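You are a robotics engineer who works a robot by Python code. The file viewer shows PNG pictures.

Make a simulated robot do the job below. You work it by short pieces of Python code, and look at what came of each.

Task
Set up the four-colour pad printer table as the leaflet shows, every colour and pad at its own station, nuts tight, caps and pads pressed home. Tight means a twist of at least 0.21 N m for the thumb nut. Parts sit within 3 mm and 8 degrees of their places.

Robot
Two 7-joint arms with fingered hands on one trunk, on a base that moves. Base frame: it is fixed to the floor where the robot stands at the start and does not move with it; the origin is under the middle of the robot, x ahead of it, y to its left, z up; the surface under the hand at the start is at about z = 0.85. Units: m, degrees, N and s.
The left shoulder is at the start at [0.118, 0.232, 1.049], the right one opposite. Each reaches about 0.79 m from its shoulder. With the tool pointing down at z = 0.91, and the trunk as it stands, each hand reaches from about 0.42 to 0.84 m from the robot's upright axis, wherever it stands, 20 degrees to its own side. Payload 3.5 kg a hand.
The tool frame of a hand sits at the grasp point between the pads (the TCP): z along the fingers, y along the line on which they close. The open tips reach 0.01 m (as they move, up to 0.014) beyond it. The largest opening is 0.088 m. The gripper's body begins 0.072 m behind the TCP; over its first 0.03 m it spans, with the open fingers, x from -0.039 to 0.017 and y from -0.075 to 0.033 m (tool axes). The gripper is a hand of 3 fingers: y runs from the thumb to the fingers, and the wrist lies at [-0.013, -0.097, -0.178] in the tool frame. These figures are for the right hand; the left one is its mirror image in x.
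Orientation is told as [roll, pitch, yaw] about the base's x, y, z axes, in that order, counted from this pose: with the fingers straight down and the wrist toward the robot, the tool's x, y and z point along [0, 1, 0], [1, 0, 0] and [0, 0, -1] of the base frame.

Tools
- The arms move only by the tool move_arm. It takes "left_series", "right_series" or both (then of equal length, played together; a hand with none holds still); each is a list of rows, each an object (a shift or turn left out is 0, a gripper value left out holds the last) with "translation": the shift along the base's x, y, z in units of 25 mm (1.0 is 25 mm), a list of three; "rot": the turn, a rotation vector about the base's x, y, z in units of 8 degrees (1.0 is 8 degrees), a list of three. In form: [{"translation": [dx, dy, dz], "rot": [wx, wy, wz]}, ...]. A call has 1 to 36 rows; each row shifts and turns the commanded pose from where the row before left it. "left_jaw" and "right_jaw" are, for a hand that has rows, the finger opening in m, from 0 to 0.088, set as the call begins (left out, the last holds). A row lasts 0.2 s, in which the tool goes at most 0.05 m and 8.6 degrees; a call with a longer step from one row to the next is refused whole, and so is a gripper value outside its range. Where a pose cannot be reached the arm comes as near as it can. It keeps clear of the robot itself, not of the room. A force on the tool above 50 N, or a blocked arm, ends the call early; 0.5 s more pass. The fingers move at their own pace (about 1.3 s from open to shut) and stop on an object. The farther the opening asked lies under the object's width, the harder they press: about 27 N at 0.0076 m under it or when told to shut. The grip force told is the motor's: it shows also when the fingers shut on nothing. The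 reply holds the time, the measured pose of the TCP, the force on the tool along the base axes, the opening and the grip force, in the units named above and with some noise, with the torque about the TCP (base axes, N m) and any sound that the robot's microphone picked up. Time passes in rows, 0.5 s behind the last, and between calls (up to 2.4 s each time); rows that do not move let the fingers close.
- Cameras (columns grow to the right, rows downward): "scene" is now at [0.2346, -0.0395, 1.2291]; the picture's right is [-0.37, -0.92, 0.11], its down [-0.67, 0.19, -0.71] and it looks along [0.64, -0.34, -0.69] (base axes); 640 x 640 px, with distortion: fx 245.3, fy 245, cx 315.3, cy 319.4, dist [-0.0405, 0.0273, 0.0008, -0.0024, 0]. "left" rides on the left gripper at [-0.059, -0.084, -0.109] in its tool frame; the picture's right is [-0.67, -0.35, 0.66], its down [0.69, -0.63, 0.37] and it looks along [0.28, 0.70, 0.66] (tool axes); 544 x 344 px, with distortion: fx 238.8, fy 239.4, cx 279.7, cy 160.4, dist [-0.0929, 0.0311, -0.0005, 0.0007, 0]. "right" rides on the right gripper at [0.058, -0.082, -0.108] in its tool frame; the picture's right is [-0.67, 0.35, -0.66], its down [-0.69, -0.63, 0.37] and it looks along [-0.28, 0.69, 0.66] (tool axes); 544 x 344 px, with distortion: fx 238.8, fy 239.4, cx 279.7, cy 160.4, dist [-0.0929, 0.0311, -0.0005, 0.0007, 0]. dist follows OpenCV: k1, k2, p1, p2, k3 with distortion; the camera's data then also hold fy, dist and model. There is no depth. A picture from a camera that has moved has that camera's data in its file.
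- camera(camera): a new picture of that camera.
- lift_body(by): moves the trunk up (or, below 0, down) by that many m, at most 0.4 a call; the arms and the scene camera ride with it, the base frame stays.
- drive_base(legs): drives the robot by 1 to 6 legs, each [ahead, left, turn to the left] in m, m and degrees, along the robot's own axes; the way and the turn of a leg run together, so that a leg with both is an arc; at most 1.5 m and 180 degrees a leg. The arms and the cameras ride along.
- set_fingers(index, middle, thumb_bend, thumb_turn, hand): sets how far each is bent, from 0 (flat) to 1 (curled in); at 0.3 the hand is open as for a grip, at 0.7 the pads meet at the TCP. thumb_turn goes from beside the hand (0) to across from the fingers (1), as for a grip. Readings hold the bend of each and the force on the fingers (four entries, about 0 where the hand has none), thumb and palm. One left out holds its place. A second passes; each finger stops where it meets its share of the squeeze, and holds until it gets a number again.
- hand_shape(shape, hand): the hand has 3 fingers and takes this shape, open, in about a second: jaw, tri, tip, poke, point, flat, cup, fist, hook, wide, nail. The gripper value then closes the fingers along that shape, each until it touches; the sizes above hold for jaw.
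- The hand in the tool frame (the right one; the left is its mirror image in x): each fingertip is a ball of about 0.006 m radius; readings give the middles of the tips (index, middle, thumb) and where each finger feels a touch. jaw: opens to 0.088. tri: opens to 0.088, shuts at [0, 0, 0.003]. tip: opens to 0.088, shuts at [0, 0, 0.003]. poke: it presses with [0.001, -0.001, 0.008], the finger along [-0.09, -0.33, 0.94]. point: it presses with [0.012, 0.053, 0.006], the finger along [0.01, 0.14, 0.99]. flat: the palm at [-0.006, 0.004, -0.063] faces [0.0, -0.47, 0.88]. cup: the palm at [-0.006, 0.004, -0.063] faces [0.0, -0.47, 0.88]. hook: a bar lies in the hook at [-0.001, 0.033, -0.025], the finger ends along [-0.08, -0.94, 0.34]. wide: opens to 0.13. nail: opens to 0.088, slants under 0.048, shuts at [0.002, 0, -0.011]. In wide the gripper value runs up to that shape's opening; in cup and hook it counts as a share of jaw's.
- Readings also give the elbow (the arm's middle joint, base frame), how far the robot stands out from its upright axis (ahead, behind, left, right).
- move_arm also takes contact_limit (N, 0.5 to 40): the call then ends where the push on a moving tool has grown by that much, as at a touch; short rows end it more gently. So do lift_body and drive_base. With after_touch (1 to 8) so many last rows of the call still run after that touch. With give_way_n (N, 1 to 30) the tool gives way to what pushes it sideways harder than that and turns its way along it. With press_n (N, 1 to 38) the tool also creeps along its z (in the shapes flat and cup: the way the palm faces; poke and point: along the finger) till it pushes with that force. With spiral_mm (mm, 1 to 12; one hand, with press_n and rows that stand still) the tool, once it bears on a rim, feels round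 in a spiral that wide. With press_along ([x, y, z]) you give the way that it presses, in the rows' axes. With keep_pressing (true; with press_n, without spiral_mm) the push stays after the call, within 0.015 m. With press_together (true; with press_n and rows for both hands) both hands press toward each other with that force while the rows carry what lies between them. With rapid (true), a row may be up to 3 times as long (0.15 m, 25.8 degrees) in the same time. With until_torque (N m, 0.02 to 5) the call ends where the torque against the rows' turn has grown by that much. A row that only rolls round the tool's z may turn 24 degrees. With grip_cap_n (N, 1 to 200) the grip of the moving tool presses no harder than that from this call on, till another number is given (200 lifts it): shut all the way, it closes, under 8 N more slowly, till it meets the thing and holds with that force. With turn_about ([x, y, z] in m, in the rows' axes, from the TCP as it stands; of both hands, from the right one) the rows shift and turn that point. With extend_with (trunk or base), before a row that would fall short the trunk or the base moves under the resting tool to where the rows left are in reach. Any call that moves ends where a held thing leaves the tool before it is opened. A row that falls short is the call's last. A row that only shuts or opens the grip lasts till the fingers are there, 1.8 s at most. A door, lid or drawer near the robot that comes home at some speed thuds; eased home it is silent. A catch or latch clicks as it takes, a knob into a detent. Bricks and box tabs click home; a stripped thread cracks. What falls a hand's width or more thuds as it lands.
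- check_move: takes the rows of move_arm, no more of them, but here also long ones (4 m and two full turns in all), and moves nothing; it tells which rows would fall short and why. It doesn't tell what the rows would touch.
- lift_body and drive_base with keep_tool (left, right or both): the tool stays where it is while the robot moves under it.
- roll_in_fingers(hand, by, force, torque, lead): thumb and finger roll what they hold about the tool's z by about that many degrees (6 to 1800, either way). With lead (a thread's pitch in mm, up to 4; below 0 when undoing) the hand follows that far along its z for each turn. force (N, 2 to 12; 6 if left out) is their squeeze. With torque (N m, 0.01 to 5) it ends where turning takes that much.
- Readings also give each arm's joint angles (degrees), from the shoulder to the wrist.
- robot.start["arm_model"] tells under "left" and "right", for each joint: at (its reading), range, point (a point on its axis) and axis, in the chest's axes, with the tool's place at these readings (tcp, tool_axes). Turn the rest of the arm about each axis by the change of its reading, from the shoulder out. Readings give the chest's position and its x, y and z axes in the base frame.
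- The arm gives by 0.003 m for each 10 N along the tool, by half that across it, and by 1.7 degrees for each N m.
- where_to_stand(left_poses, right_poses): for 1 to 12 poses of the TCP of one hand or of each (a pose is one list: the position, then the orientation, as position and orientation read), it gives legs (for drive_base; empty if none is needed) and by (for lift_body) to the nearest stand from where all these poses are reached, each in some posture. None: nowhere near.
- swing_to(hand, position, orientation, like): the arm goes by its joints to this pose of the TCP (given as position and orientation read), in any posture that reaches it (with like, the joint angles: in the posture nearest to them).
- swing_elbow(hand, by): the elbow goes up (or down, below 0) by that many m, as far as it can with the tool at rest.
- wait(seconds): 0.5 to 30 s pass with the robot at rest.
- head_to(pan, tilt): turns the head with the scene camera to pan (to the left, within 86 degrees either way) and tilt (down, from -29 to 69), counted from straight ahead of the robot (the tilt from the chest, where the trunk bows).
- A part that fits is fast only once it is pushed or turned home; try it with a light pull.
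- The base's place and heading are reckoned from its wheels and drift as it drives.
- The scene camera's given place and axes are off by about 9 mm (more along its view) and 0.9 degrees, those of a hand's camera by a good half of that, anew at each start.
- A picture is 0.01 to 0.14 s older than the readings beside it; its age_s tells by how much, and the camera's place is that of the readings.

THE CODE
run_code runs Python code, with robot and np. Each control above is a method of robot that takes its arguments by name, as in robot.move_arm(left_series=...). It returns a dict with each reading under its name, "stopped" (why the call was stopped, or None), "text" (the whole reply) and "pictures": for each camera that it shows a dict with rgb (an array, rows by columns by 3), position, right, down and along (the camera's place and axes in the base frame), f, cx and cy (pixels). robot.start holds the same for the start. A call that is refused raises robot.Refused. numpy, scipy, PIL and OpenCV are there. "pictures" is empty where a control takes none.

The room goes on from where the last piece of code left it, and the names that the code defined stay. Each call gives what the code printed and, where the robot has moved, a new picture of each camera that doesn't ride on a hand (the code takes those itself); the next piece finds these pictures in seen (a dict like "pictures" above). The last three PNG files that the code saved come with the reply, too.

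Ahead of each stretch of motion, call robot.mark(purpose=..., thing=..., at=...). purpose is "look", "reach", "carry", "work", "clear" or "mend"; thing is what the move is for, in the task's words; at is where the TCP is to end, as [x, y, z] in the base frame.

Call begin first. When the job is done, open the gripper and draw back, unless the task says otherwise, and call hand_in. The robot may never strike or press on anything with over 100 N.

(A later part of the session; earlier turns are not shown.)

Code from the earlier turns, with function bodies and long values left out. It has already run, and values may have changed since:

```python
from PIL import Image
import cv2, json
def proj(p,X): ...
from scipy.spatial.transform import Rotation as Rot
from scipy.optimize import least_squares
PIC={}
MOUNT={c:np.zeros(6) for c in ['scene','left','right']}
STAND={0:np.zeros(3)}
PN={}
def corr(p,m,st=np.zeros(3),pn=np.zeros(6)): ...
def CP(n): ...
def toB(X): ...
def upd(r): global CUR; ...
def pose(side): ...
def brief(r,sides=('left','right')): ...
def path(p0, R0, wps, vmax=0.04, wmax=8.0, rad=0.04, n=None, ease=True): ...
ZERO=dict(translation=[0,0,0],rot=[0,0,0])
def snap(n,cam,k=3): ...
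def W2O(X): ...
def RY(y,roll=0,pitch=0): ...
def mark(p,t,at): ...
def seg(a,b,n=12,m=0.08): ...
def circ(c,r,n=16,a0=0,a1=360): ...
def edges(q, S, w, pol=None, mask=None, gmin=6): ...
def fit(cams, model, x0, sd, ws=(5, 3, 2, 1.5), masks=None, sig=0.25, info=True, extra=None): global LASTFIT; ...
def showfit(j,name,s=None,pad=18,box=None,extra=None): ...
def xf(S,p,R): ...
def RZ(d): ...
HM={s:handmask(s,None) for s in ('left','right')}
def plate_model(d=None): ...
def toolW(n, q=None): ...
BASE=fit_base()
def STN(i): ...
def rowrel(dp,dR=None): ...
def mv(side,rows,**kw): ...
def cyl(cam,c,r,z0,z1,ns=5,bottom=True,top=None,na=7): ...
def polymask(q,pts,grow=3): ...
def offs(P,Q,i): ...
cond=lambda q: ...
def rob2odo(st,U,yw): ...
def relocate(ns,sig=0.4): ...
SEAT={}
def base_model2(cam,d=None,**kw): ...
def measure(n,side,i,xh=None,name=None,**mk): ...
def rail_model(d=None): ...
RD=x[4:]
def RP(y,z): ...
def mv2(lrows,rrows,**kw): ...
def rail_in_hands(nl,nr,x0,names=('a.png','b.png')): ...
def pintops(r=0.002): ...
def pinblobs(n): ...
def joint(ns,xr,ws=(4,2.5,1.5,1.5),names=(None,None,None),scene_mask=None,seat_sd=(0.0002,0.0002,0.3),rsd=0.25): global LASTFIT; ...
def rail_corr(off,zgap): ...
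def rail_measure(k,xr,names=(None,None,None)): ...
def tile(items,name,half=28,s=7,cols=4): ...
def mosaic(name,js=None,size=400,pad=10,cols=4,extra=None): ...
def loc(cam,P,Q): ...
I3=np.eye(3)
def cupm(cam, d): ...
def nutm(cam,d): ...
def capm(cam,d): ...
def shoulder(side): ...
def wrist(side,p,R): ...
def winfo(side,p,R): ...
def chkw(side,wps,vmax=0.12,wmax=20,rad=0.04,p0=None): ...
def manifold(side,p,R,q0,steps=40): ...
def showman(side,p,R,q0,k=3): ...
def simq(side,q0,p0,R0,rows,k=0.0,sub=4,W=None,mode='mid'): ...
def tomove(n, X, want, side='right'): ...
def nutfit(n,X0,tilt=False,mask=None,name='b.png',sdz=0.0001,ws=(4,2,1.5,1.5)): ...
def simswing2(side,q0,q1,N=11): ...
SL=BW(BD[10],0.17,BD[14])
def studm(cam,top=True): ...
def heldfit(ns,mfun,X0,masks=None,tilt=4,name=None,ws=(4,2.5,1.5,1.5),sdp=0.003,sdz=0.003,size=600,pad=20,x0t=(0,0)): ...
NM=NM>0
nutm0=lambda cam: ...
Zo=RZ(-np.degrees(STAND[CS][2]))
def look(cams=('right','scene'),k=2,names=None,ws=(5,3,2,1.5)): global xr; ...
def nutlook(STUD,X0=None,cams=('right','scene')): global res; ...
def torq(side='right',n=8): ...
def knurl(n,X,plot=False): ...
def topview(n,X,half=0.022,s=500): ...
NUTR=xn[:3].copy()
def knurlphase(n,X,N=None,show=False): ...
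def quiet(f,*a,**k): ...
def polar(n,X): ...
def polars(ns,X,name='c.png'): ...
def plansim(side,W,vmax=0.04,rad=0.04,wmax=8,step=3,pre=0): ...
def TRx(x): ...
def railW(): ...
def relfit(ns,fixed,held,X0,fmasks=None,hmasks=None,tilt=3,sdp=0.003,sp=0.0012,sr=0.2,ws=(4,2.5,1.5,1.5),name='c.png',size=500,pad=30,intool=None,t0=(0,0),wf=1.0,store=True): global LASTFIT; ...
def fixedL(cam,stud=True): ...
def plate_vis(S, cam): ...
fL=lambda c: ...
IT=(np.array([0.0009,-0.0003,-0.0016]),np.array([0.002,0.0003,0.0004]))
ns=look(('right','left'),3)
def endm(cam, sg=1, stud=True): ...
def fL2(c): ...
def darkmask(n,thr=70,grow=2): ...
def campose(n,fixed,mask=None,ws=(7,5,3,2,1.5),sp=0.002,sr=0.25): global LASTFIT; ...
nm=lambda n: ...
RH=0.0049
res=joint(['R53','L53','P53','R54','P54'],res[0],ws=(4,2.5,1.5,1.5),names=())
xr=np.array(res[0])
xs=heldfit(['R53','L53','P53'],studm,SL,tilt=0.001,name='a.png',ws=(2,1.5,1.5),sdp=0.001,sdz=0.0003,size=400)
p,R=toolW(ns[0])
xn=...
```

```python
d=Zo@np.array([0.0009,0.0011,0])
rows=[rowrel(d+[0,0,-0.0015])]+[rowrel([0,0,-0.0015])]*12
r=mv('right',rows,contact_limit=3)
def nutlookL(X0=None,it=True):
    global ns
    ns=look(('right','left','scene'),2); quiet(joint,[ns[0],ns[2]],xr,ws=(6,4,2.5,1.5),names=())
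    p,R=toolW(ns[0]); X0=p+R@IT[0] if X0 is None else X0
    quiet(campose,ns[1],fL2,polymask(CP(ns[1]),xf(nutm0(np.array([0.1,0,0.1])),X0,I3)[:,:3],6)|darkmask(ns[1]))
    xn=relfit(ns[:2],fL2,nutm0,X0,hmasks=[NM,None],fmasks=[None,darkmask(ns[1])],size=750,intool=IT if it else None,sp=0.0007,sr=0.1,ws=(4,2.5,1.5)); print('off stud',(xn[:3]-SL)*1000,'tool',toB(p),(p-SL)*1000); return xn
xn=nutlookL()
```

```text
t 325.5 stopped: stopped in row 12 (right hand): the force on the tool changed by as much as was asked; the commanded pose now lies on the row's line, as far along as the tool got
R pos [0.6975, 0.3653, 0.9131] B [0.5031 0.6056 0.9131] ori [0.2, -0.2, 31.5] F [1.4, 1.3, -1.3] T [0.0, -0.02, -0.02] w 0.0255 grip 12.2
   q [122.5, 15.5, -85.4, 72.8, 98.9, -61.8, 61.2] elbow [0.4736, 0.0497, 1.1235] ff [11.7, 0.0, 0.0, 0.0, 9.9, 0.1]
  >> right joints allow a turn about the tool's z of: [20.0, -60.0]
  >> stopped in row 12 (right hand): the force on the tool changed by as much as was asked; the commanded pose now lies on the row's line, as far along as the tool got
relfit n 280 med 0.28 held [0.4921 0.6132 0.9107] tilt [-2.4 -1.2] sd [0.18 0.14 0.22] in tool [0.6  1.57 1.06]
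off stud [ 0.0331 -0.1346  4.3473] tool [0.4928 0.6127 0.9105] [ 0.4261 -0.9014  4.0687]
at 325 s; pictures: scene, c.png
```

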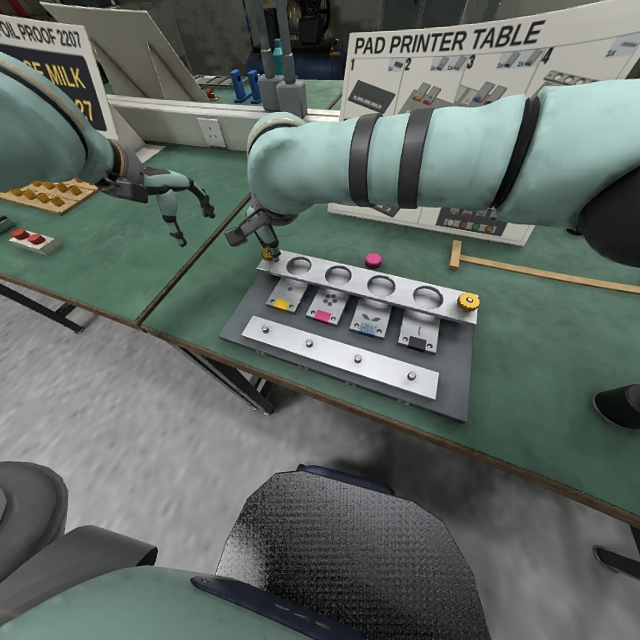

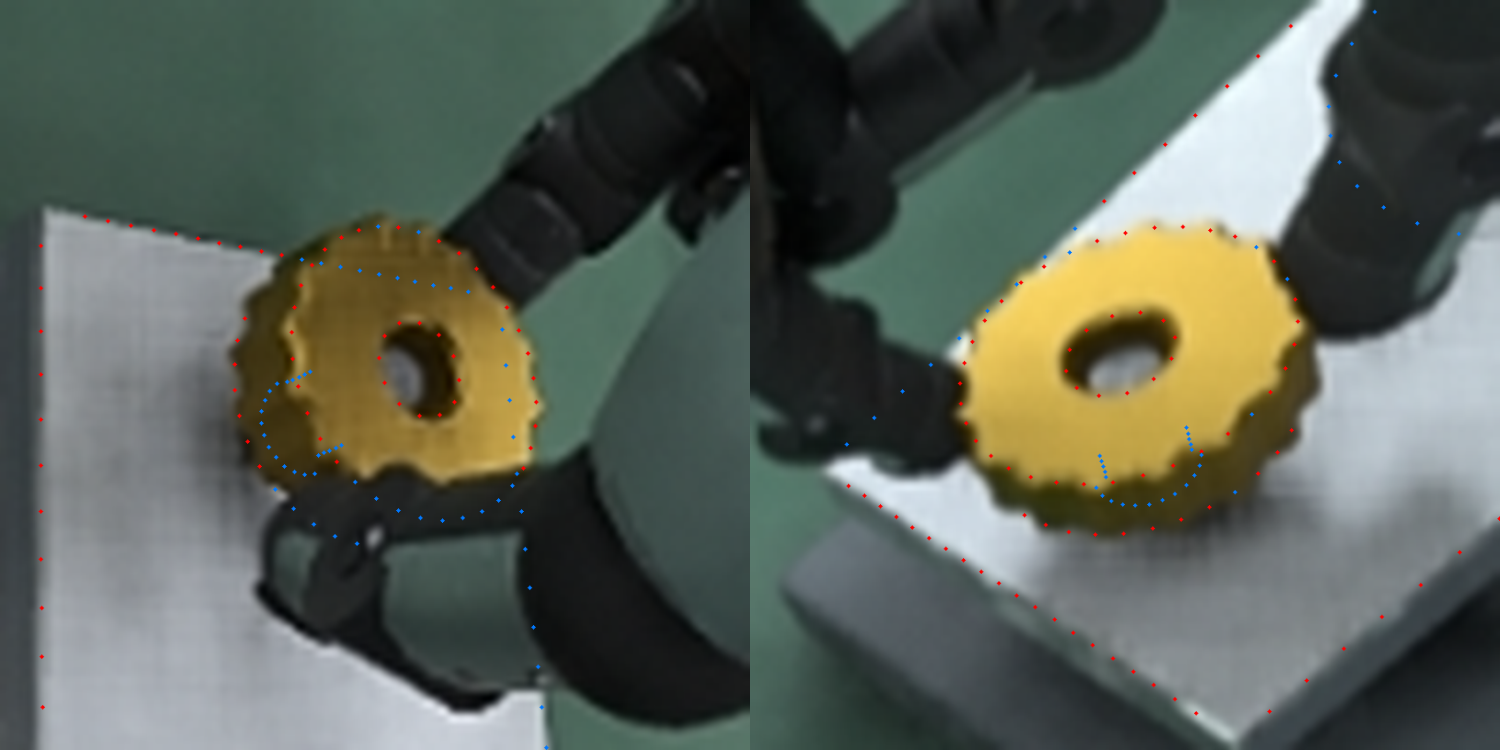

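```python
p,R=pose('right'); mark('work','thumb nut',p+[0,0,-0.005])
r=upd(robot.roll_in_fingers(hand='right',by=1300,lead=1.6,torque=0.06,force=8)); brief(r,['right']); print(r['right_fingertips'])
xn=nutlookL(SL+[0,0,0.0],it=False)
```

```text
t 380.9 stopped: the twist at the wrist rose to the torque asked for
R pos [0.6975, 0.3655, 0.908] B [0.5031 0.6058 0.908 ] ori [0.2, -0.3, 31.5] F [0.2, 0.3, 0.1] T [0.03, 0.03, 0.0] w 0.0337 grip 0.0
   q [122.1, 15.2, -85.6, 72.6, 98.4, -61.4, 61.2] elbow [0.4733, 0.0534, 1.1208] ff [0.0, 0.0, 0.0, 0.0, 0.0, 0.0]
  >> fingers rolled: 1140.0
  >> strokes: 28
  >> stopped: the twist at the wrist rose to the torque asked for
[[0.0003, 0.0227, 0.0027], [-0.0071, -0.0018, -0.0436], [0.0005, -0.0223, 0.0016]]
relfit n 277 med 0.31 held [0.4912 0.6131 0.9065] tilt [-1.5 -1.6] sd [0.21 0.13 0.24] in tool [1.21 0.36 0.71]
off stud [-0.8344  0.0567  0.1151] tool [0.4933 0.6127 0.9061] [ 0.9561 -1.0892 -0.26  ]
at 381 s; pictures: scene, c.png
```

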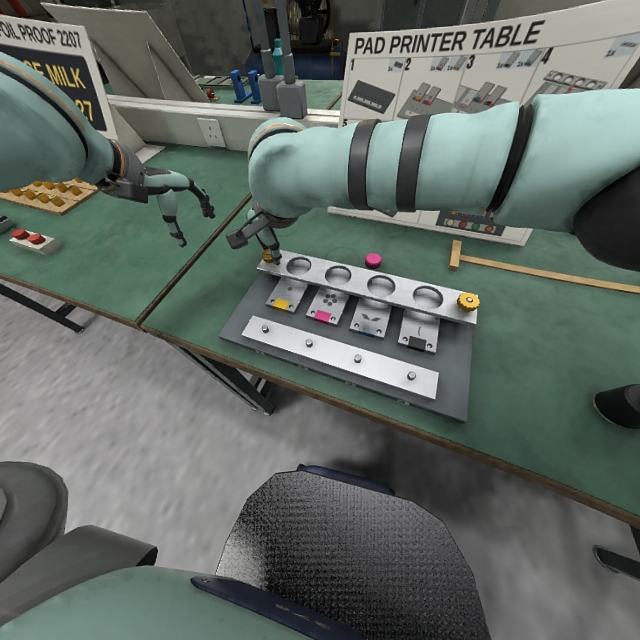

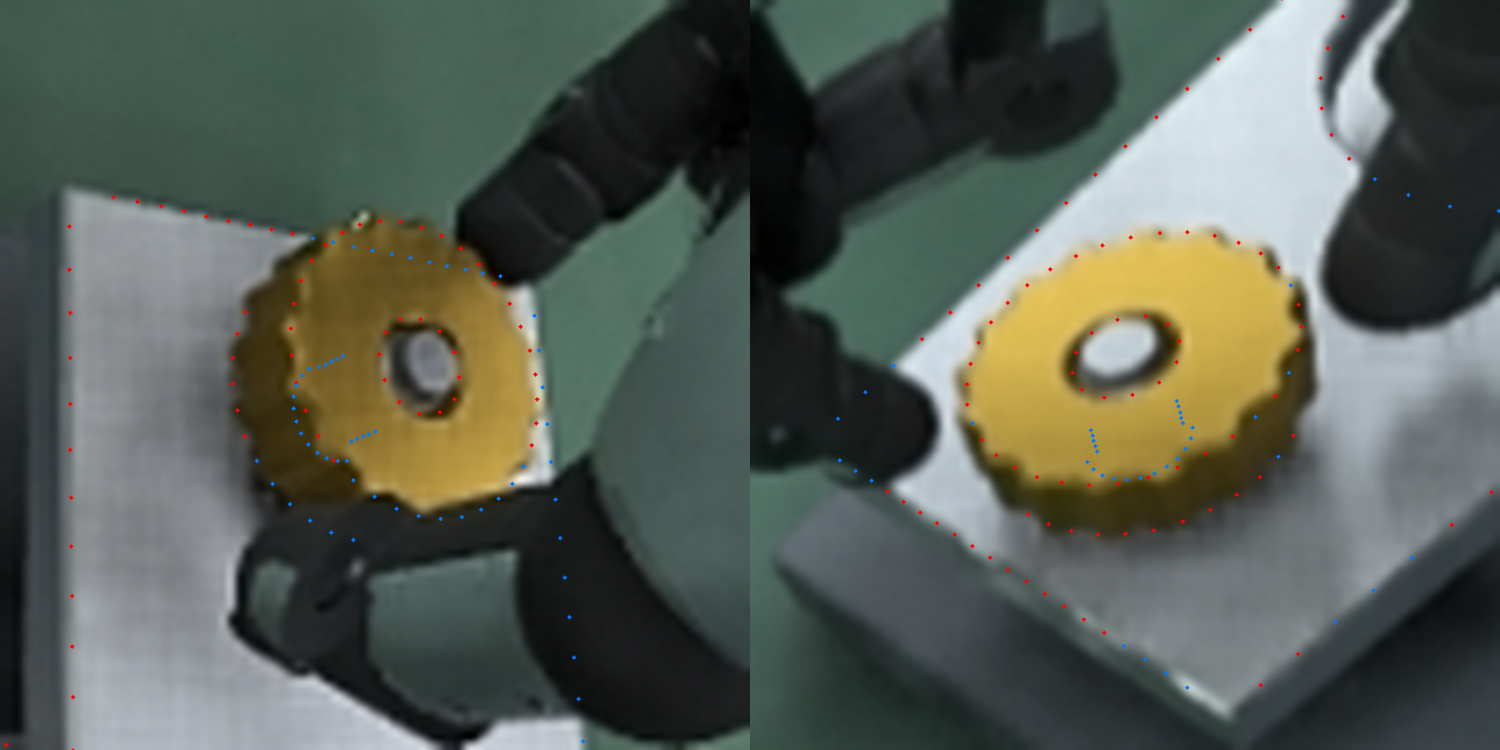

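```python
p,R=pose('right'); d=R@np.array([0.0012,0.0,0.0015])
rows=path(p,R,[(p+d,RZ(44)@R)],wmax=8)+[ZERO]
t=robot.check_move(right_series=rows+[dict(rot=[0,0,-1])]*8)['text'].split('\n')[0]; print(t)
if 'fall short' not in robot.check_move(right_series=rows)['text']:
    r=mv('right',rows,right_jaw=0.04); print(r['right_fingertips'])
    xn=nutlookL(SL+[0,0,-0.0003],it=False)
    quiet(joint,[ns[0],ns[2]],xr,ws=(3,2,1.5),names=()); x=nutfit(ns[0],np.r_[SL[:2],0.906],name='b.png')
```

```text
every row is in reach
t 382.9 stopped: None
R pos [0.6967, 0.3659, 0.9072] B [0.5022 0.6059 0.9072] ori [0.3, -0.1, 75.3] F [0.0, 0.1, -0.7] T [0.0, 0.01, -0.02] w 0.0388 grip 0.1
   q [109.8, 9.5, -65.4, 54.0, 122.3, -74.0, -5.8] elbow [0.4766, 0.0621, 1.0566] ff [0.0, 0.1, 0.1, 0.0, 0.0, 0.1]
  >> right joints allow a turn about the tool's z of: [60.0, -20.0]
[[0.0, 0.0257, 0.0031], [-0.007, -0.004, -0.0402], [0.0, -0.0249, 0.0015]]
relfit n 309 med 0.24 held [0.4917 0.6132 0.9064] tilt [-1.9  0.2] sd [0.14 0.13 0.2 ] in tool [-0.68  1.41 -1.23]
off stud [-0.381   0.0288 -0.0225] tool [0.4918 0.612  0.9045] [-0.6827 -1.1381 -1.8797]
  fit n=59/60 med 0.34 px, inl 0.69 sd [0.0001 0.0001 0.0001 0.01   0.01  ]
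nut [0.4922 0.613  0.906 ] tilt [0. 0.] tool [0.4918 0.612  0.9045] nut in tool [-0.0005  0.0009 -0.0015]
at 383 s; pictures: scene, c.png, b.png
```

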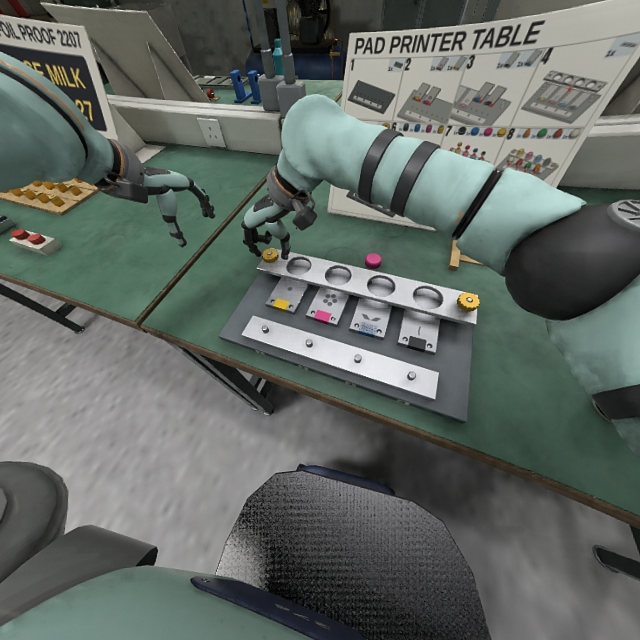

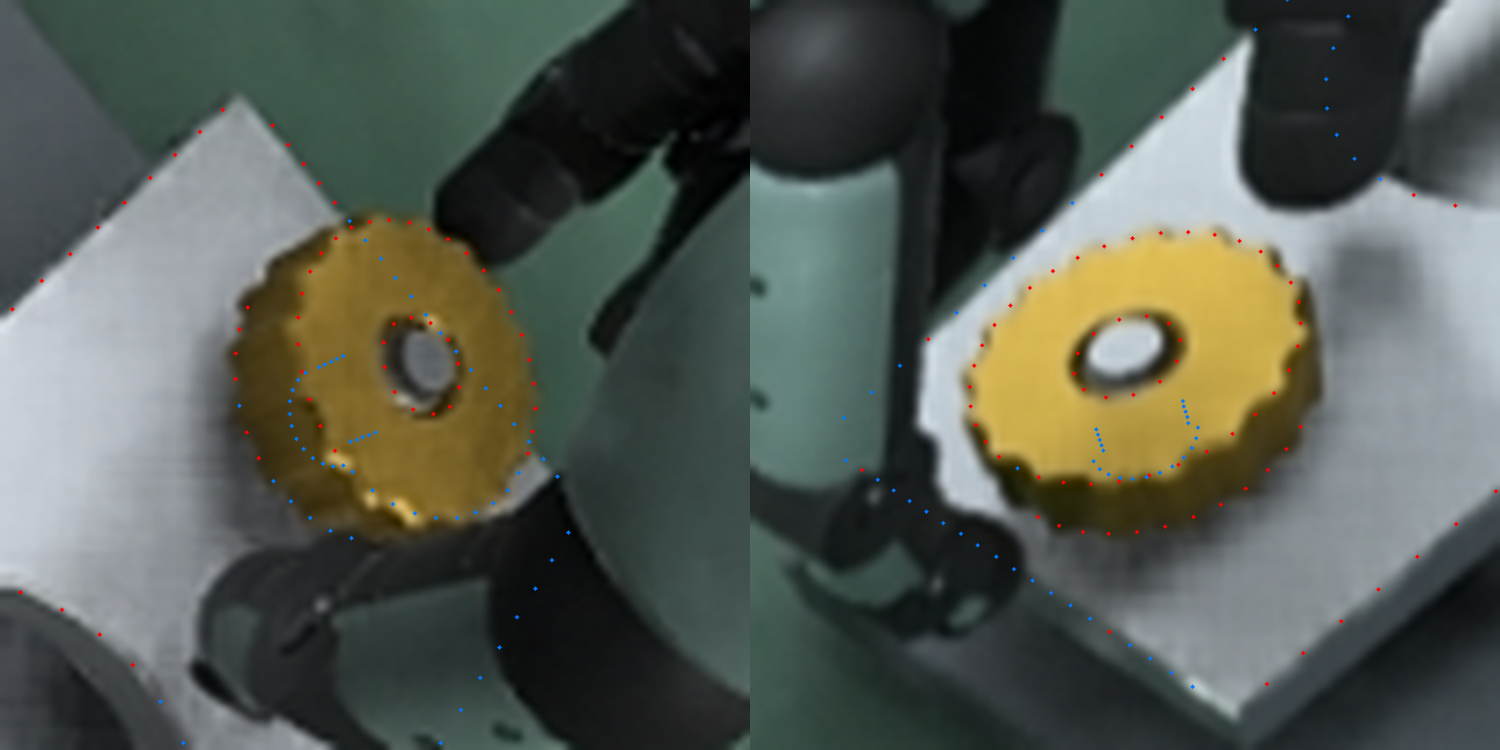

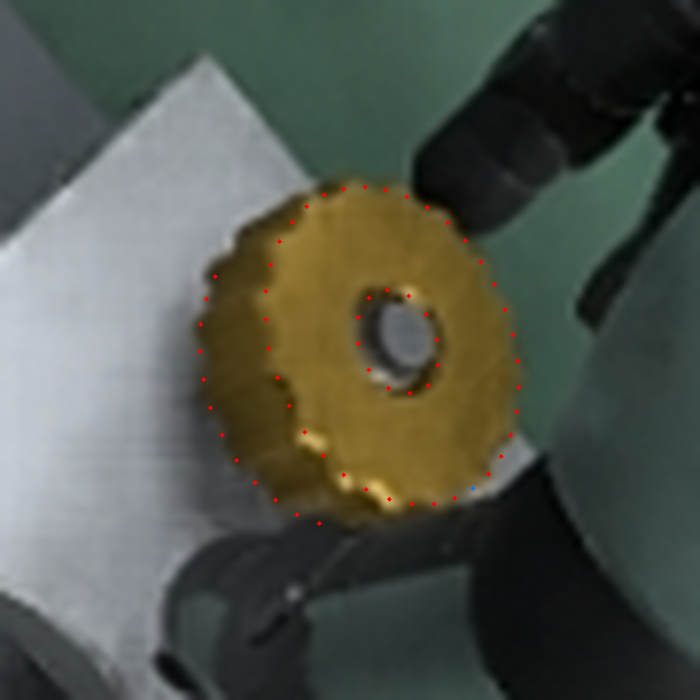

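```python
p,R=pose('right'); NUTL=np.r_[x[:2],0.906]
r=mv('right',[rowrel(R@np.array([-0.0005,0.0012,0]))]+[ZERO]*7,right_jaw=0.0,grip_cap_n=200); print(r['right_fingertips'])
LOG=[]; snap('T0','left',2); TN=['T0']
for i in range(5):
    r=upd(robot.move_arm(right_series=[dict(rot=[0,0,-0.75])]*2)); n='T%d'%(i+1); snap(n,'left',1); TN.append(n)
    print(r['time_s'],r['stopped'],r['right_position'],r['right_orientation'],'F',r['right_contact_force'],'T',r['right_wrist_torque'],r['right_finger forces'],r['right_fingertips'][0],r['right_fingertips'][2],[l for l in r['text'].split('\n') if 'sound' in l or 'heard' in l])
    if r['right_wrist_torque'][2]>=0.29 or np.hypot(*r['right_contact_force'][:2])>7 or r['stopped']: break
def nutpolar(n,X):
    q=CP(n); x=fit([q],lambda x:xf(np.vstack([circ((0,0,0),0.0047,24),circ((0,0,0),0.0141,48)]),np.r_[x,X[2]],I3),X[:2],[.003,.003],ws=(5,3,2,1.5),info=False); return polar(n,np.r_[x,X[2]])
def polars2(ns,X,name='c.png'):
    out=[]
    for n in ns:
        im=cv2.resize(np.ascontiguousarray(nutpolar(n,X)),(1440,110),interpolation=cv2.INTER_CUBIC)
        for k in range(16): cv2.line(im,(k*90+33,75),(k*90+33,110),(255,0,0),1)
        cv2.putText(im,n,(5,15),0,0.5,(255,0,0),1); out.append(im)
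    Image.fromarray(np.vstack(out)).save(name)
polars2([ns[1]]+TN,NUTL)
```

```text
t 384.8 stopped: None
R pos [0.6978, 0.3678, 0.9053] B [0.5024 0.6081 0.9053] ori [0.3, -0.1, 75.1] F [1.8, -2.4, -0.4] T [-0.01, -0.05, -0.01] w 0.0234 grip 27.0
   q [109.9, 9.1, -65.4, 53.6, 122.2, -73.9, -5.8] elbow [0.4809, 0.0616, 1.0578] ff [23.0, 0.0, 0.0, 0.0, 24.0, 0.0]
  >> right joints allow a turn about the tool's z of: [60.0, -20.0]
[[0.0007, 0.0166, 0.0032], [-0.0071, -0.0035, -0.0471], [-0.0007, -0.0184, 0.0014]]
385.8 None [0.6967, 0.3667, 0.9069] [0.3, -0.3, 63.4] F [-1.5, -0.8, -0.8] T [0.02, 0.05, 0.11] [24.3, 0.0, 0.1, 0.0, 25.7, 0.1] [0.0012, 0.0171, 0.0028] [-0.0037, -0.018, 0.0017] []
386.5 None [0.6965, 0.3663, 0.907] [0.4, -0.1, 51.5] F [-0.2, -1.0, 0.0] T [0.03, -0.01, 0.15] [25.7, 0.1, 0.1, 0.1, 27.0, 0.1] [0.0012, 0.0171, 0.0028] [-0.0039, -0.017, 0.0025] []
387.3 None [0.6971, 0.3673, 0.9059] [0.5, -0.1, 39.9] F [-0.1, -0.6, 0.0] T [0.01, -0.02, 0.25] [25.8, 0.0, 0.0, 0.1, 25.5, 0.0] [0.0012, 0.0171, 0.0028] [-0.002, -0.0179, 0.0025] []
388.0 None [0.6969, 0.367, 0.906] [0.4, -0.2, 27.8] F [1.5, -1.2, 0.2] T [0.02, -0.04, 0.26] [26.4, 0.0, 0.1, 0.1, 27.2, 0.0] [0.0012, 0.0171, 0.0028] [-0.0009, -0.0189, 0.0022] []
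388.7 None [0.6968, 0.3673, 0.9062] [0.1, -0.5, 16.1] F [-0.7, -1.4, 0.2] T [0.0, 0.01, 0.32] [25.7, 0.1, 0.0, 0.1, 29.7, 0.0] [0.0012, 0.0171, 0.0028] [-0.0022, -0.018, 0.0019] []
at 389 s; pictures: scene, c.png
```

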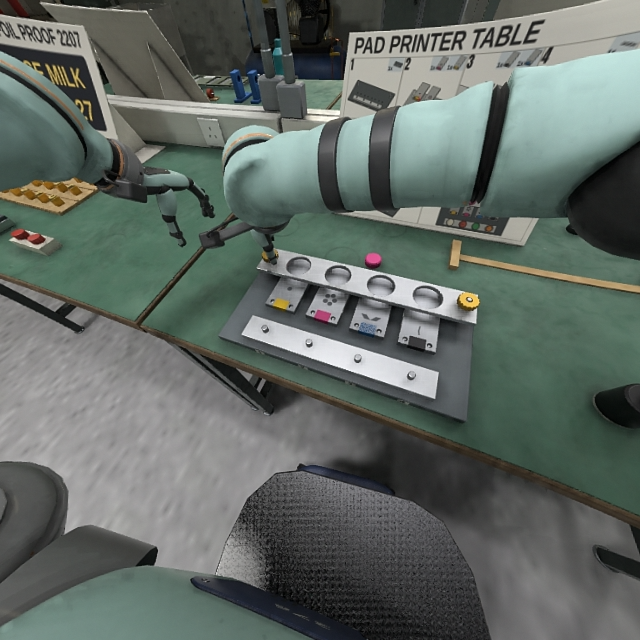

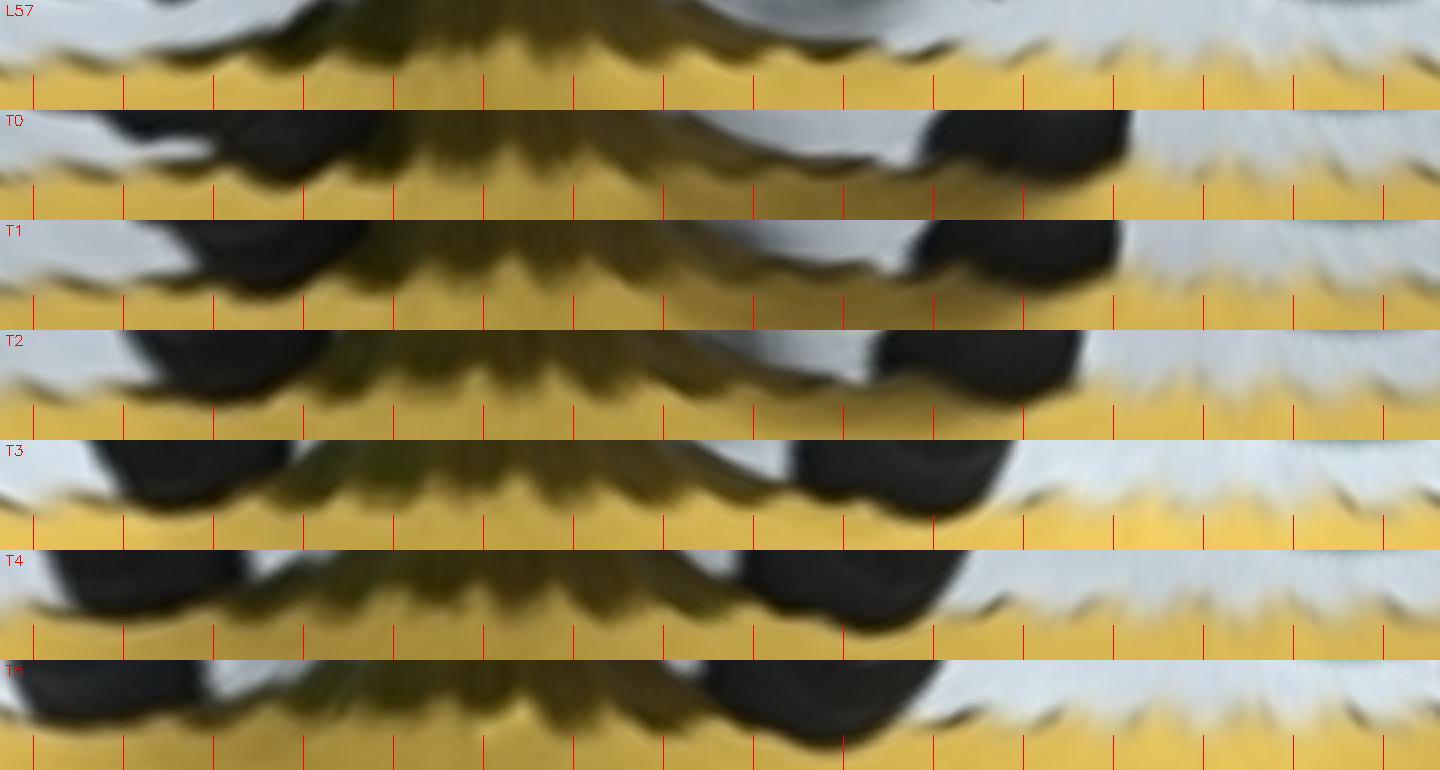

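```python
p,R=pose('right'); mark('clear','thumb nut',p+[0,0,0.04])
r=mv('right',[ZERO],right_jaw=0.044)
snap('T6','left',2); polars2(['T5','T6'],NUTL,'a.png')
p,R=pose('right'); tgt=W2O(NUTR+[0,0,0.022]); mark('reach','thumb nut',tgt-[0,0,0.023])
W=[(p+[0,0,0.05],None),(tgt+[0,0,0.03],RY(85)),(tgt,RY(85))]
rows=plansim('right',W,step=4)
r=mv('right',rows+[ZERO]*2)
ns=look(); res=joint(ns,xr,ws=(6,4,2.5,1.5),names=()); xr=np.array(res[0])
xn=heldfit(ns,nutm0,NUTR,name='c.png',pad=30,tilt=1); p,R=toolW(ns[0]); print(toB(xn[:3]),xn[3:],'in tool',(xn[:3]-p)@R)
```

```text
t 390.3 stopped: None
R pos [0.6966, 0.3694, 0.9075] B [0.5007 0.6091 0.9075] ori [0.1, -0.4, 15.4] F [-0.2, -0.3, -0.4] T [0.01, -0.03, 0.0] w 0.0449 grip 0.0
   q [127.9, 12.0, -91.6, 72.3, 97.7, -66.4, 84.3] elbow [0.4673, 0.08, 1.1428] ff [0.1, 0.0, 0.0, 0.0, 0.0, 0.0]
  >> right joints allow a turn about the tool's z of: [0.0, -80.0]
12 every row is in reach
   [129.  12. -91.  72. 100. -68.  83.] elb [0.403 0.256 1.146] tcp [0.501 0.609 0.923]
   [124.  40. -84. 100. 102. -64.  64.] elb [0.434 0.113 1.161] tcp [0.499 0.485 0.958]
   [110.  69. -74. 115. 121. -62.  20.] elb [ 0.4   -0.043  1.126] tcp [0.498 0.328 0.958]
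   [100.  78. -71. 117. 130. -63.  -2.] elb [ 0.372 -0.088  1.104] tcp [0.497 0.266 0.928]
t 394.0 stopped: None
R pos [0.5625, 0.0545, 0.9292] B [0.4982 0.2668 0.9292] ori [0.2, 0.0, 61.7] F [-0.4, 0.4, -0.1] T [-0.02, -0.04, 0.02] w 0.0449 grip 0.1
   q [96.9, 76.8, -68.5, 116.0, 129.2, -63.9, -1.4] elbow [0.3017, -0.2254, 1.1024] ff [0.0, 0.0, 0.1, 0.0, 0.0, 0.0]
  >> right joints allow a turn about the tool's z of: [160.0, -50.0]
R58 corr [ 0.34 -0.86 -0.79] [-0.05 -0.08 -0.12] n 792 med 0.16
P58 corr [ 0.42  0.59 -1.85] [-0.09 -0.01 -0.21] n 424 med 0.12
plates [[0.1, -0.16, -0.52], [0.07, -0.35, -1.14], [0.15, 0.0, 1.17], [0.14, -0.39, 1.03]]
rail [0.4923 0.443  0.8906] [ 0.02  0.03 -0.15]
hole mouths off stud tops (L,R) mm [[0.69, -0.38, -21.77], [-0.31, -0.38, -21.9]]
  fit n=117/120 med 0.30 px, inl 0.72 sd [0.0001 0.0001 0.0001 0.6047 0.4434]
[0.4924 0.2731 0.9055] [ 0.5393 -0.2009] in tool [-0.0007  0.0015  0.0212]
at 394 s; pictures: scene, a.png, c.png
```

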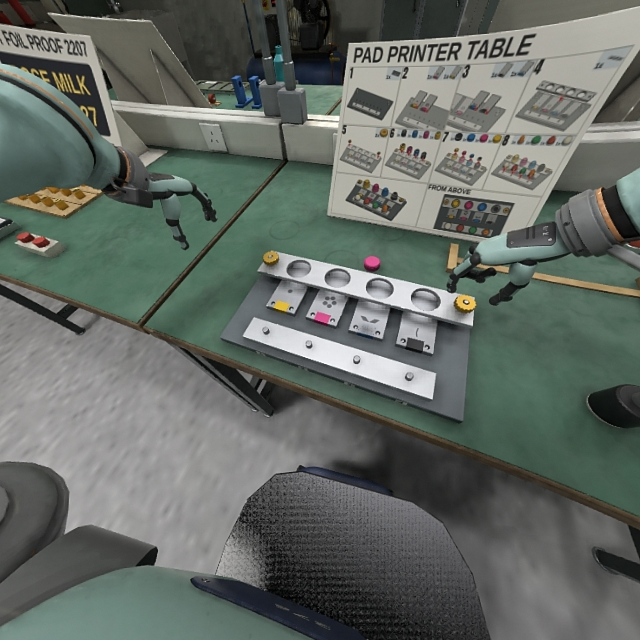

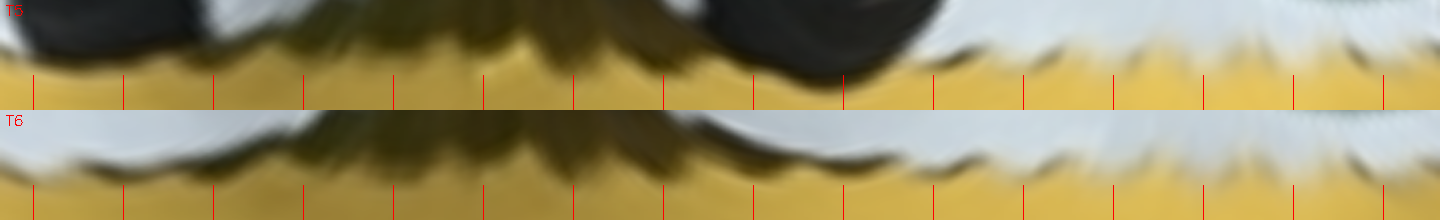

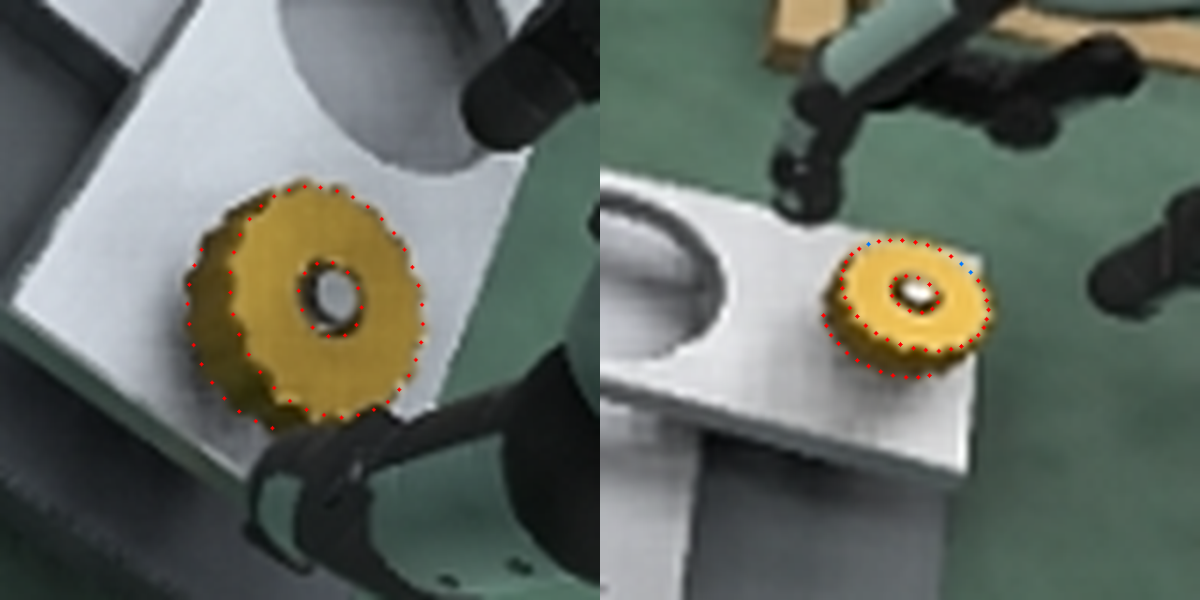

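```python
NUTR=np.r_[xn[:2],0.9059]; d=tomove(ns[0],NUTR,[0,-0.0004,-0.0015]); p,R=pose('right'); mark('work','thumb nut',p+d)
r=mv('right',path(p,R,[(p+d,None)],vmax=0.008),right_jaw=0.04)
ns=look(); quiet(joint,ns,xr,ws=(5,3,2,1.5),names=()); p,R=toolW(ns[0]); print('in tool',(NUTR-p)@R)
d=tomove(ns[0],NUTR,[0,-0.0004,-0.0015]); d[2]=0
r=mv('right',[rowrel(d)]+[ZERO]*7,right_jaw=0.0); print(r['right_fingertips'])
snap('U0','right',2); TN=[ns[0],'U0']
for i in range(4):
    r=upd(robot.move_arm(right_series=[dict(rot=[0,0,-0.625])]*2)); n='U%d'%(i+1); snap(n,'right',1); TN.append(n)
    print(r['time_s'],r['stopped'],r['right_position'],r['right_orientation'],'F',r['right_contact_force'],'T',r['right_wrist_torque'],r['right_finger forces'],r['right_fingertips'][0],r['right_fingertips'][2],[l for l in r['text'].split('\n') if 'sound' in l or 'heard' in l])
    if r['right_wrist_torque'][2]>=0.29 or np.hypot(*r['right_contact_force'][:2])>7 or r['stopped']: break
for n in TN[1:]: quiet(joint,[n,ns[1]],xr,ws=(6,4,2.5,1.5),names=())
polars(TN,NUTR)
```

```text
t 395.1 stopped: None
R pos [0.5622, 0.0537, 0.9051] B [0.4982 0.266  0.9051] ori [0.2, 0.0, 61.7] F [0.1, -0.6, -0.5] T [-0.01, 0.0, -0.02] w 0.0397 grip 0.1
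   q [94.1, 75.7, -69.2, 116.3, 125.5, -61.4, -2.3] elbow [0.3095, -0.225, 1.094] ff [0.0, 0.0, 0.1, 0.1, 0.0, 0.1]
  >> right joints allow a turn about the tool's z of: [170.0, -60.0]
in tool [ 0.0005  0.0001 -0.0025]
t 397.8 stopped: None
R pos [0.5626, 0.0569, 0.9047] B [0.4973 0.2691 0.9047] ori [0.3, 0.0, 61.9] F [-4.8, 0.5, -0.1] T [0.0, 0.03, 0.15] w 0.0207 grip 26.8
   q [94.1, 75.5, -69.3, 116.3, 125.5, -61.4, -2.3] elbow [0.309, -0.2253, 1.0922] ff [27.3, 0.0, 0.0, 0.0, 26.9, 0.1]
  >> right joints allow a turn about the tool's z of: [170.0, -60.0]
[[0.0005, 0.0161, 0.0037], [-0.007, -0.0018, -0.0493], [-0.0022, -0.0194, 0.0019]]
398.7 None [0.564, 0.0541, 0.9047] [0.2, 0.0, 51.8] F [2.9, -0.4, 0.1] T [-0.02, -0.05, 0.13] [26.0, 0.0, 0.1, 0.0, 26.2, 0.0] [-0.0003, 0.0155, 0.0024] [-0.002, -0.0178, 0.0017] []
399.6 None [0.5655, 0.0527, 0.9061] [0.4, 0.0, 41.8] F [6.7, -7.4, -0.3] T [0.01, -0.05, 0.12] [23.2, 0.1, 0.1, 0.0, 24.8, 0.0] [-0.0009, 0.015, 0.0027] [-0.0033, -0.0172, 0.0021] []
at 400 s; pictures: scene, c.png
```

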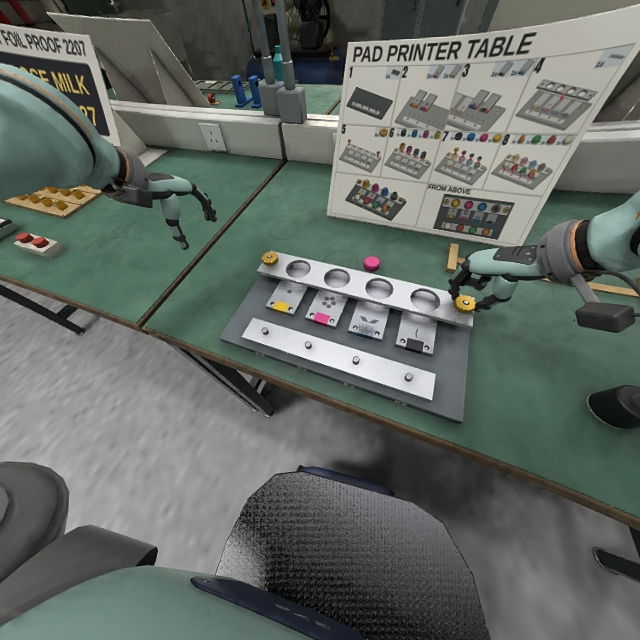

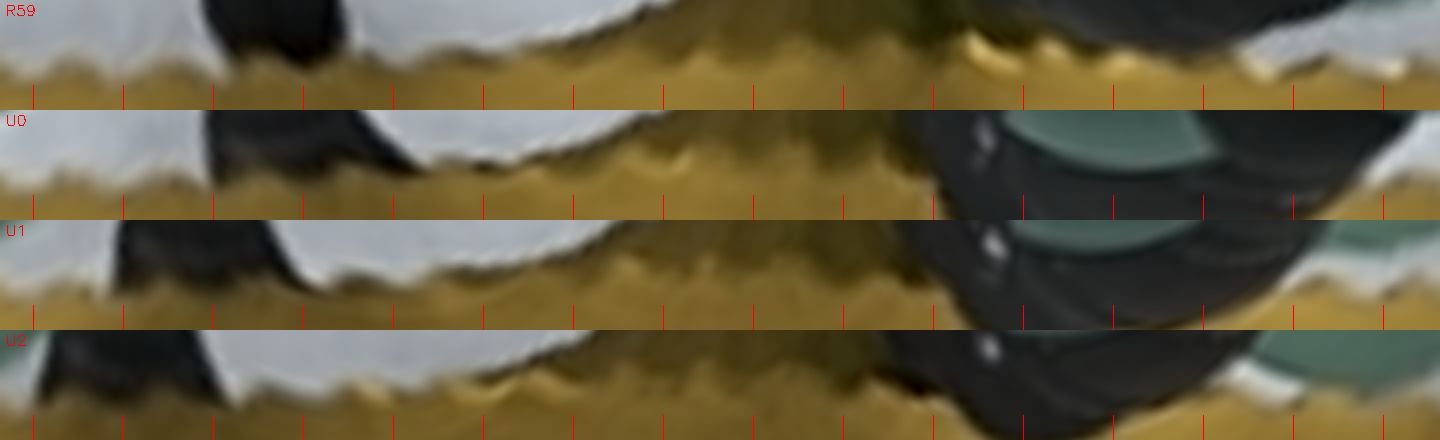

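```python
def phase(n,X,rng_):
    pol=polar(n,X).astype(float); yel=pol[...,0]-pol[...,2]; prof=yel[20:55].mean(0); a=np.arange(360.); m=np.zeros(360,bool)
    for a0,a1 in rng_: m|=((a-a0)%360<(a1-a0))
    from scipy.ndimage import uniform_filter1d
    pr=prof-uniform_filter1d(prof,23,mode='wrap'); z=(pr*np.exp(1j*16*np.radians(a)))[m].sum(); return round(float(np.degrees(np.angle(z))/16%22.5),1),round(abs(z)/m.sum(),2)
print('tips at (mod 22.5):',phase('R59',NUTR,[(-45,45),(95,125)]),phase('R58',NUTR,[(-60,120)]),phase('R58',NUTR,[(130,250)]),phase('U2',NUTR,[(60,110),(315,360)]))
p,R=toolW('U0'); print('tool y azimuth in U0',np.degrees(np.arctan2(R[1,1],R[0,1])))
polars(['R58','R59','U2'],NUTR)
```

```text
tips at (mod 22.5): (18.4, np.float64(3.52)) (18.1, np.float64(3.69)) (18.9, np.float64(3.12)) (19.2, np.float64(2.7))
tool y azimuth in U0 62.606237433302425
at 400 s; pictures: c.png
```

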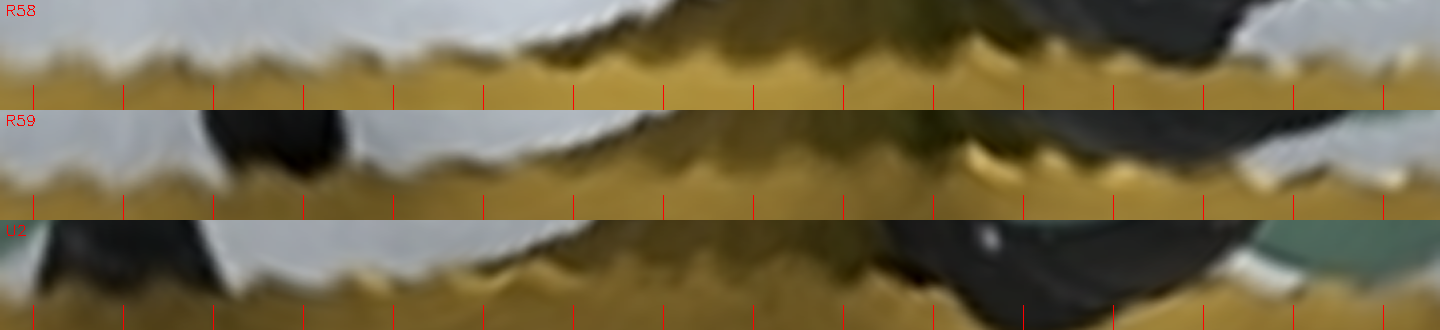

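```python
mark('work','thumb nut',W2O(NUTR))
r=mv('right',[ZERO],right_jaw=0.036)
ns=look(); quiet(joint,ns,xr,ws=(6,4,2.5,1.5),names=()); p,R=toolW(ns[0]); az=np.degrees(np.arctan2(R[1,1],R[0,1])); print('in tool',(NUTR-p)@R,'az',az,phase(ns[0],NUTR,[(-45,25),(70,110)]))
d=tomove(ns[0],NUTR,[0,-0.0004,-0.0015]); print(d)
r=mv('right',[rowrel(d/2,RZ((52.2-az)/2))]*2+[ZERO])
ns=look(); quiet(joint,ns,xr,ws=(6,4,2.5,1.5),names=()); p,R=toolW(ns[0]); az=np.degrees(np.arctan2(R[1,1],R[0,1])); print('in tool',(NUTR-p)@R,'az',az)
```

```text
t 401.3 stopped: None
R pos [0.5644, 0.0528, 0.9049] B [0.5006 0.266  0.9049] ori [0.4, 0.0, 41.6] F [0.6, -0.1, -0.1] T [0.02, 0.03, -0.02] w 0.0371 grip 0.1
   q [97.8, 78.2, -73.5, 123.5, 106.3, -56.9, 28.8] elbow [0.2995, -0.2247, 1.1054] ff [0.0, 0.1, 0.1, 0.0, 0.0, 0.0]
  >> right joints allow a turn about the tool's z of: [150.0, -80.0]
in tool [ 0.0022 -0.001  -0.0025] az 42.41626736814902 (16.9, np.float64(3.2))
[-0.0019  0.0013  0.001 ]
t 402.1 stopped: None
R pos [0.5615, 0.0561, 0.9065] B [0.4966 0.2679 0.9065] ori [0.3, 0.2, 51.4] F [0.8, -0.6, -0.5] T [-0.03, -0.01, 0.01] w 0.0376 grip 0.1
   q [96.1, 77.4, -71.3, 120.7, 115.6, -58.1, 13.5] elbow [0.3028, -0.2261, 1.0996] ff [0.0, 0.0, 0.1, 0.1, 0.0, 0.0]
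  >> right joints allow a turn about the tool's z of: [160.0, -70.0]
in tool [-0.0017 -0.0003 -0.001 ] az 51.444034993903635
at 402 s; pictures: scene
```

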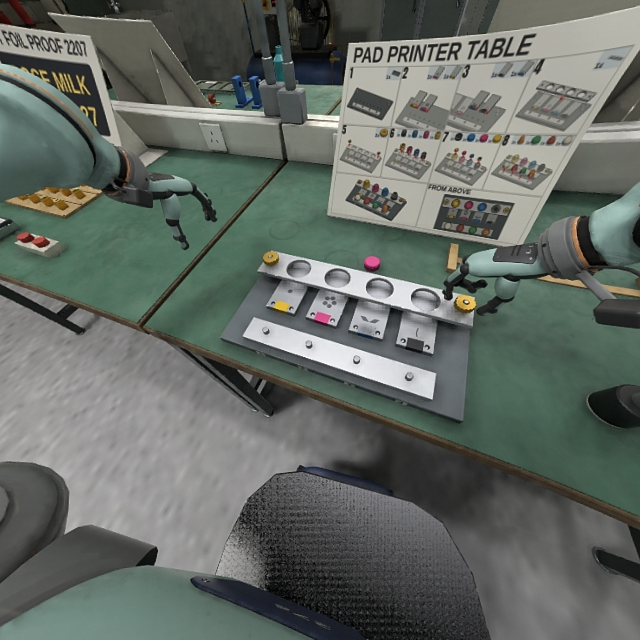

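```python
d=tomove(ns[0],NUTR,[0,-0.0004,-0.0015]); d[:2]*=0.9
r=mv('right',[rowrel(d)]+[ZERO]*7,right_jaw=0.0); print(r['right_fingertips'])
snap('V0','right',2)
if np.hypot(*r['right_contact_force'][:2])<5:
    r=mv('right',[dict(rot=[0,0,-0.25])]*14,until_torque=0.27); print(r['right_fingertips'])
snap('V1','right',2)
for n in ('V0','V1'): quiet(joint,[n,ns[1]],xr,ws=(6,4,2.5,1.5),names=()); p,R=toolW(n); print(n,(NUTR-p)@R,phase(n,NUTR,[(-30,15),(80,110)]))
polars([ns[0],'V0','V1'],NUTR)
```

```text
t 403.9 stopped: None
R pos [0.5635, 0.0542, 0.9056] B [0.4992 0.2669 0.9056] ori [0.4, 0.2, 51.2] F [1.7, -1.1, 0.7] T [0.0, -0.01, -0.06] w 0.0211 grip 27.0
   q [96.1, 77.2, -71.4, 120.5, 115.5, -58.1, 13.6] elbow [0.3023, -0.2279, 1.0985] ff [24.3, 0.0, 0.0, 0.0, 24.0, 0.1]
  >> right joints allow a turn about the tool's z of: [160.0, -70.0]
[[0.0001, 0.0164, 0.0033], [-0.0069, -0.0035, -0.047], [0.0007, -0.0198, 0.0018]]
t 406.9 stopped: stopped in row 10 (right hand): the torque grew by the amount asked; the commanded pose is now the measured one
R pos [0.562, 0.0557, 0.9046] B [0.4973 0.2677 0.9046] ori [0.5, 0.1, 33.7] F [2.1, 1.3, -0.3] T [0.03, 0.0, 0.31] w 0.0204 grip 26.6
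   q [99.1, 78.4, -74.4, 126.8, 99.1, -58.7, 43.6] elbow [0.2995, -0.2272, 1.1096] ff [30.0, 0.1, 0.0, 0.1, 28.1, 0.0]
  >> right joints allow a turn about the tool's z of: [140.0, -90.0]
  >> stopped in row 10 (right hand): the torque grew by the amount asked; the commanded pose is now the measured one
[[0.0025, 0.0145, 0.0035], [-0.0069, -0.0018, -0.0495], [-0.0045, -0.019, 0.0016]]
V0 [-0.0007 -0.0014 -0.0022] (18.8, np.float64(3.4))
V1 [-0.0018 -0.0009 -0.0024] (17.3, np.float64(3.95))
at 407 s; pictures: scene, c.png
```

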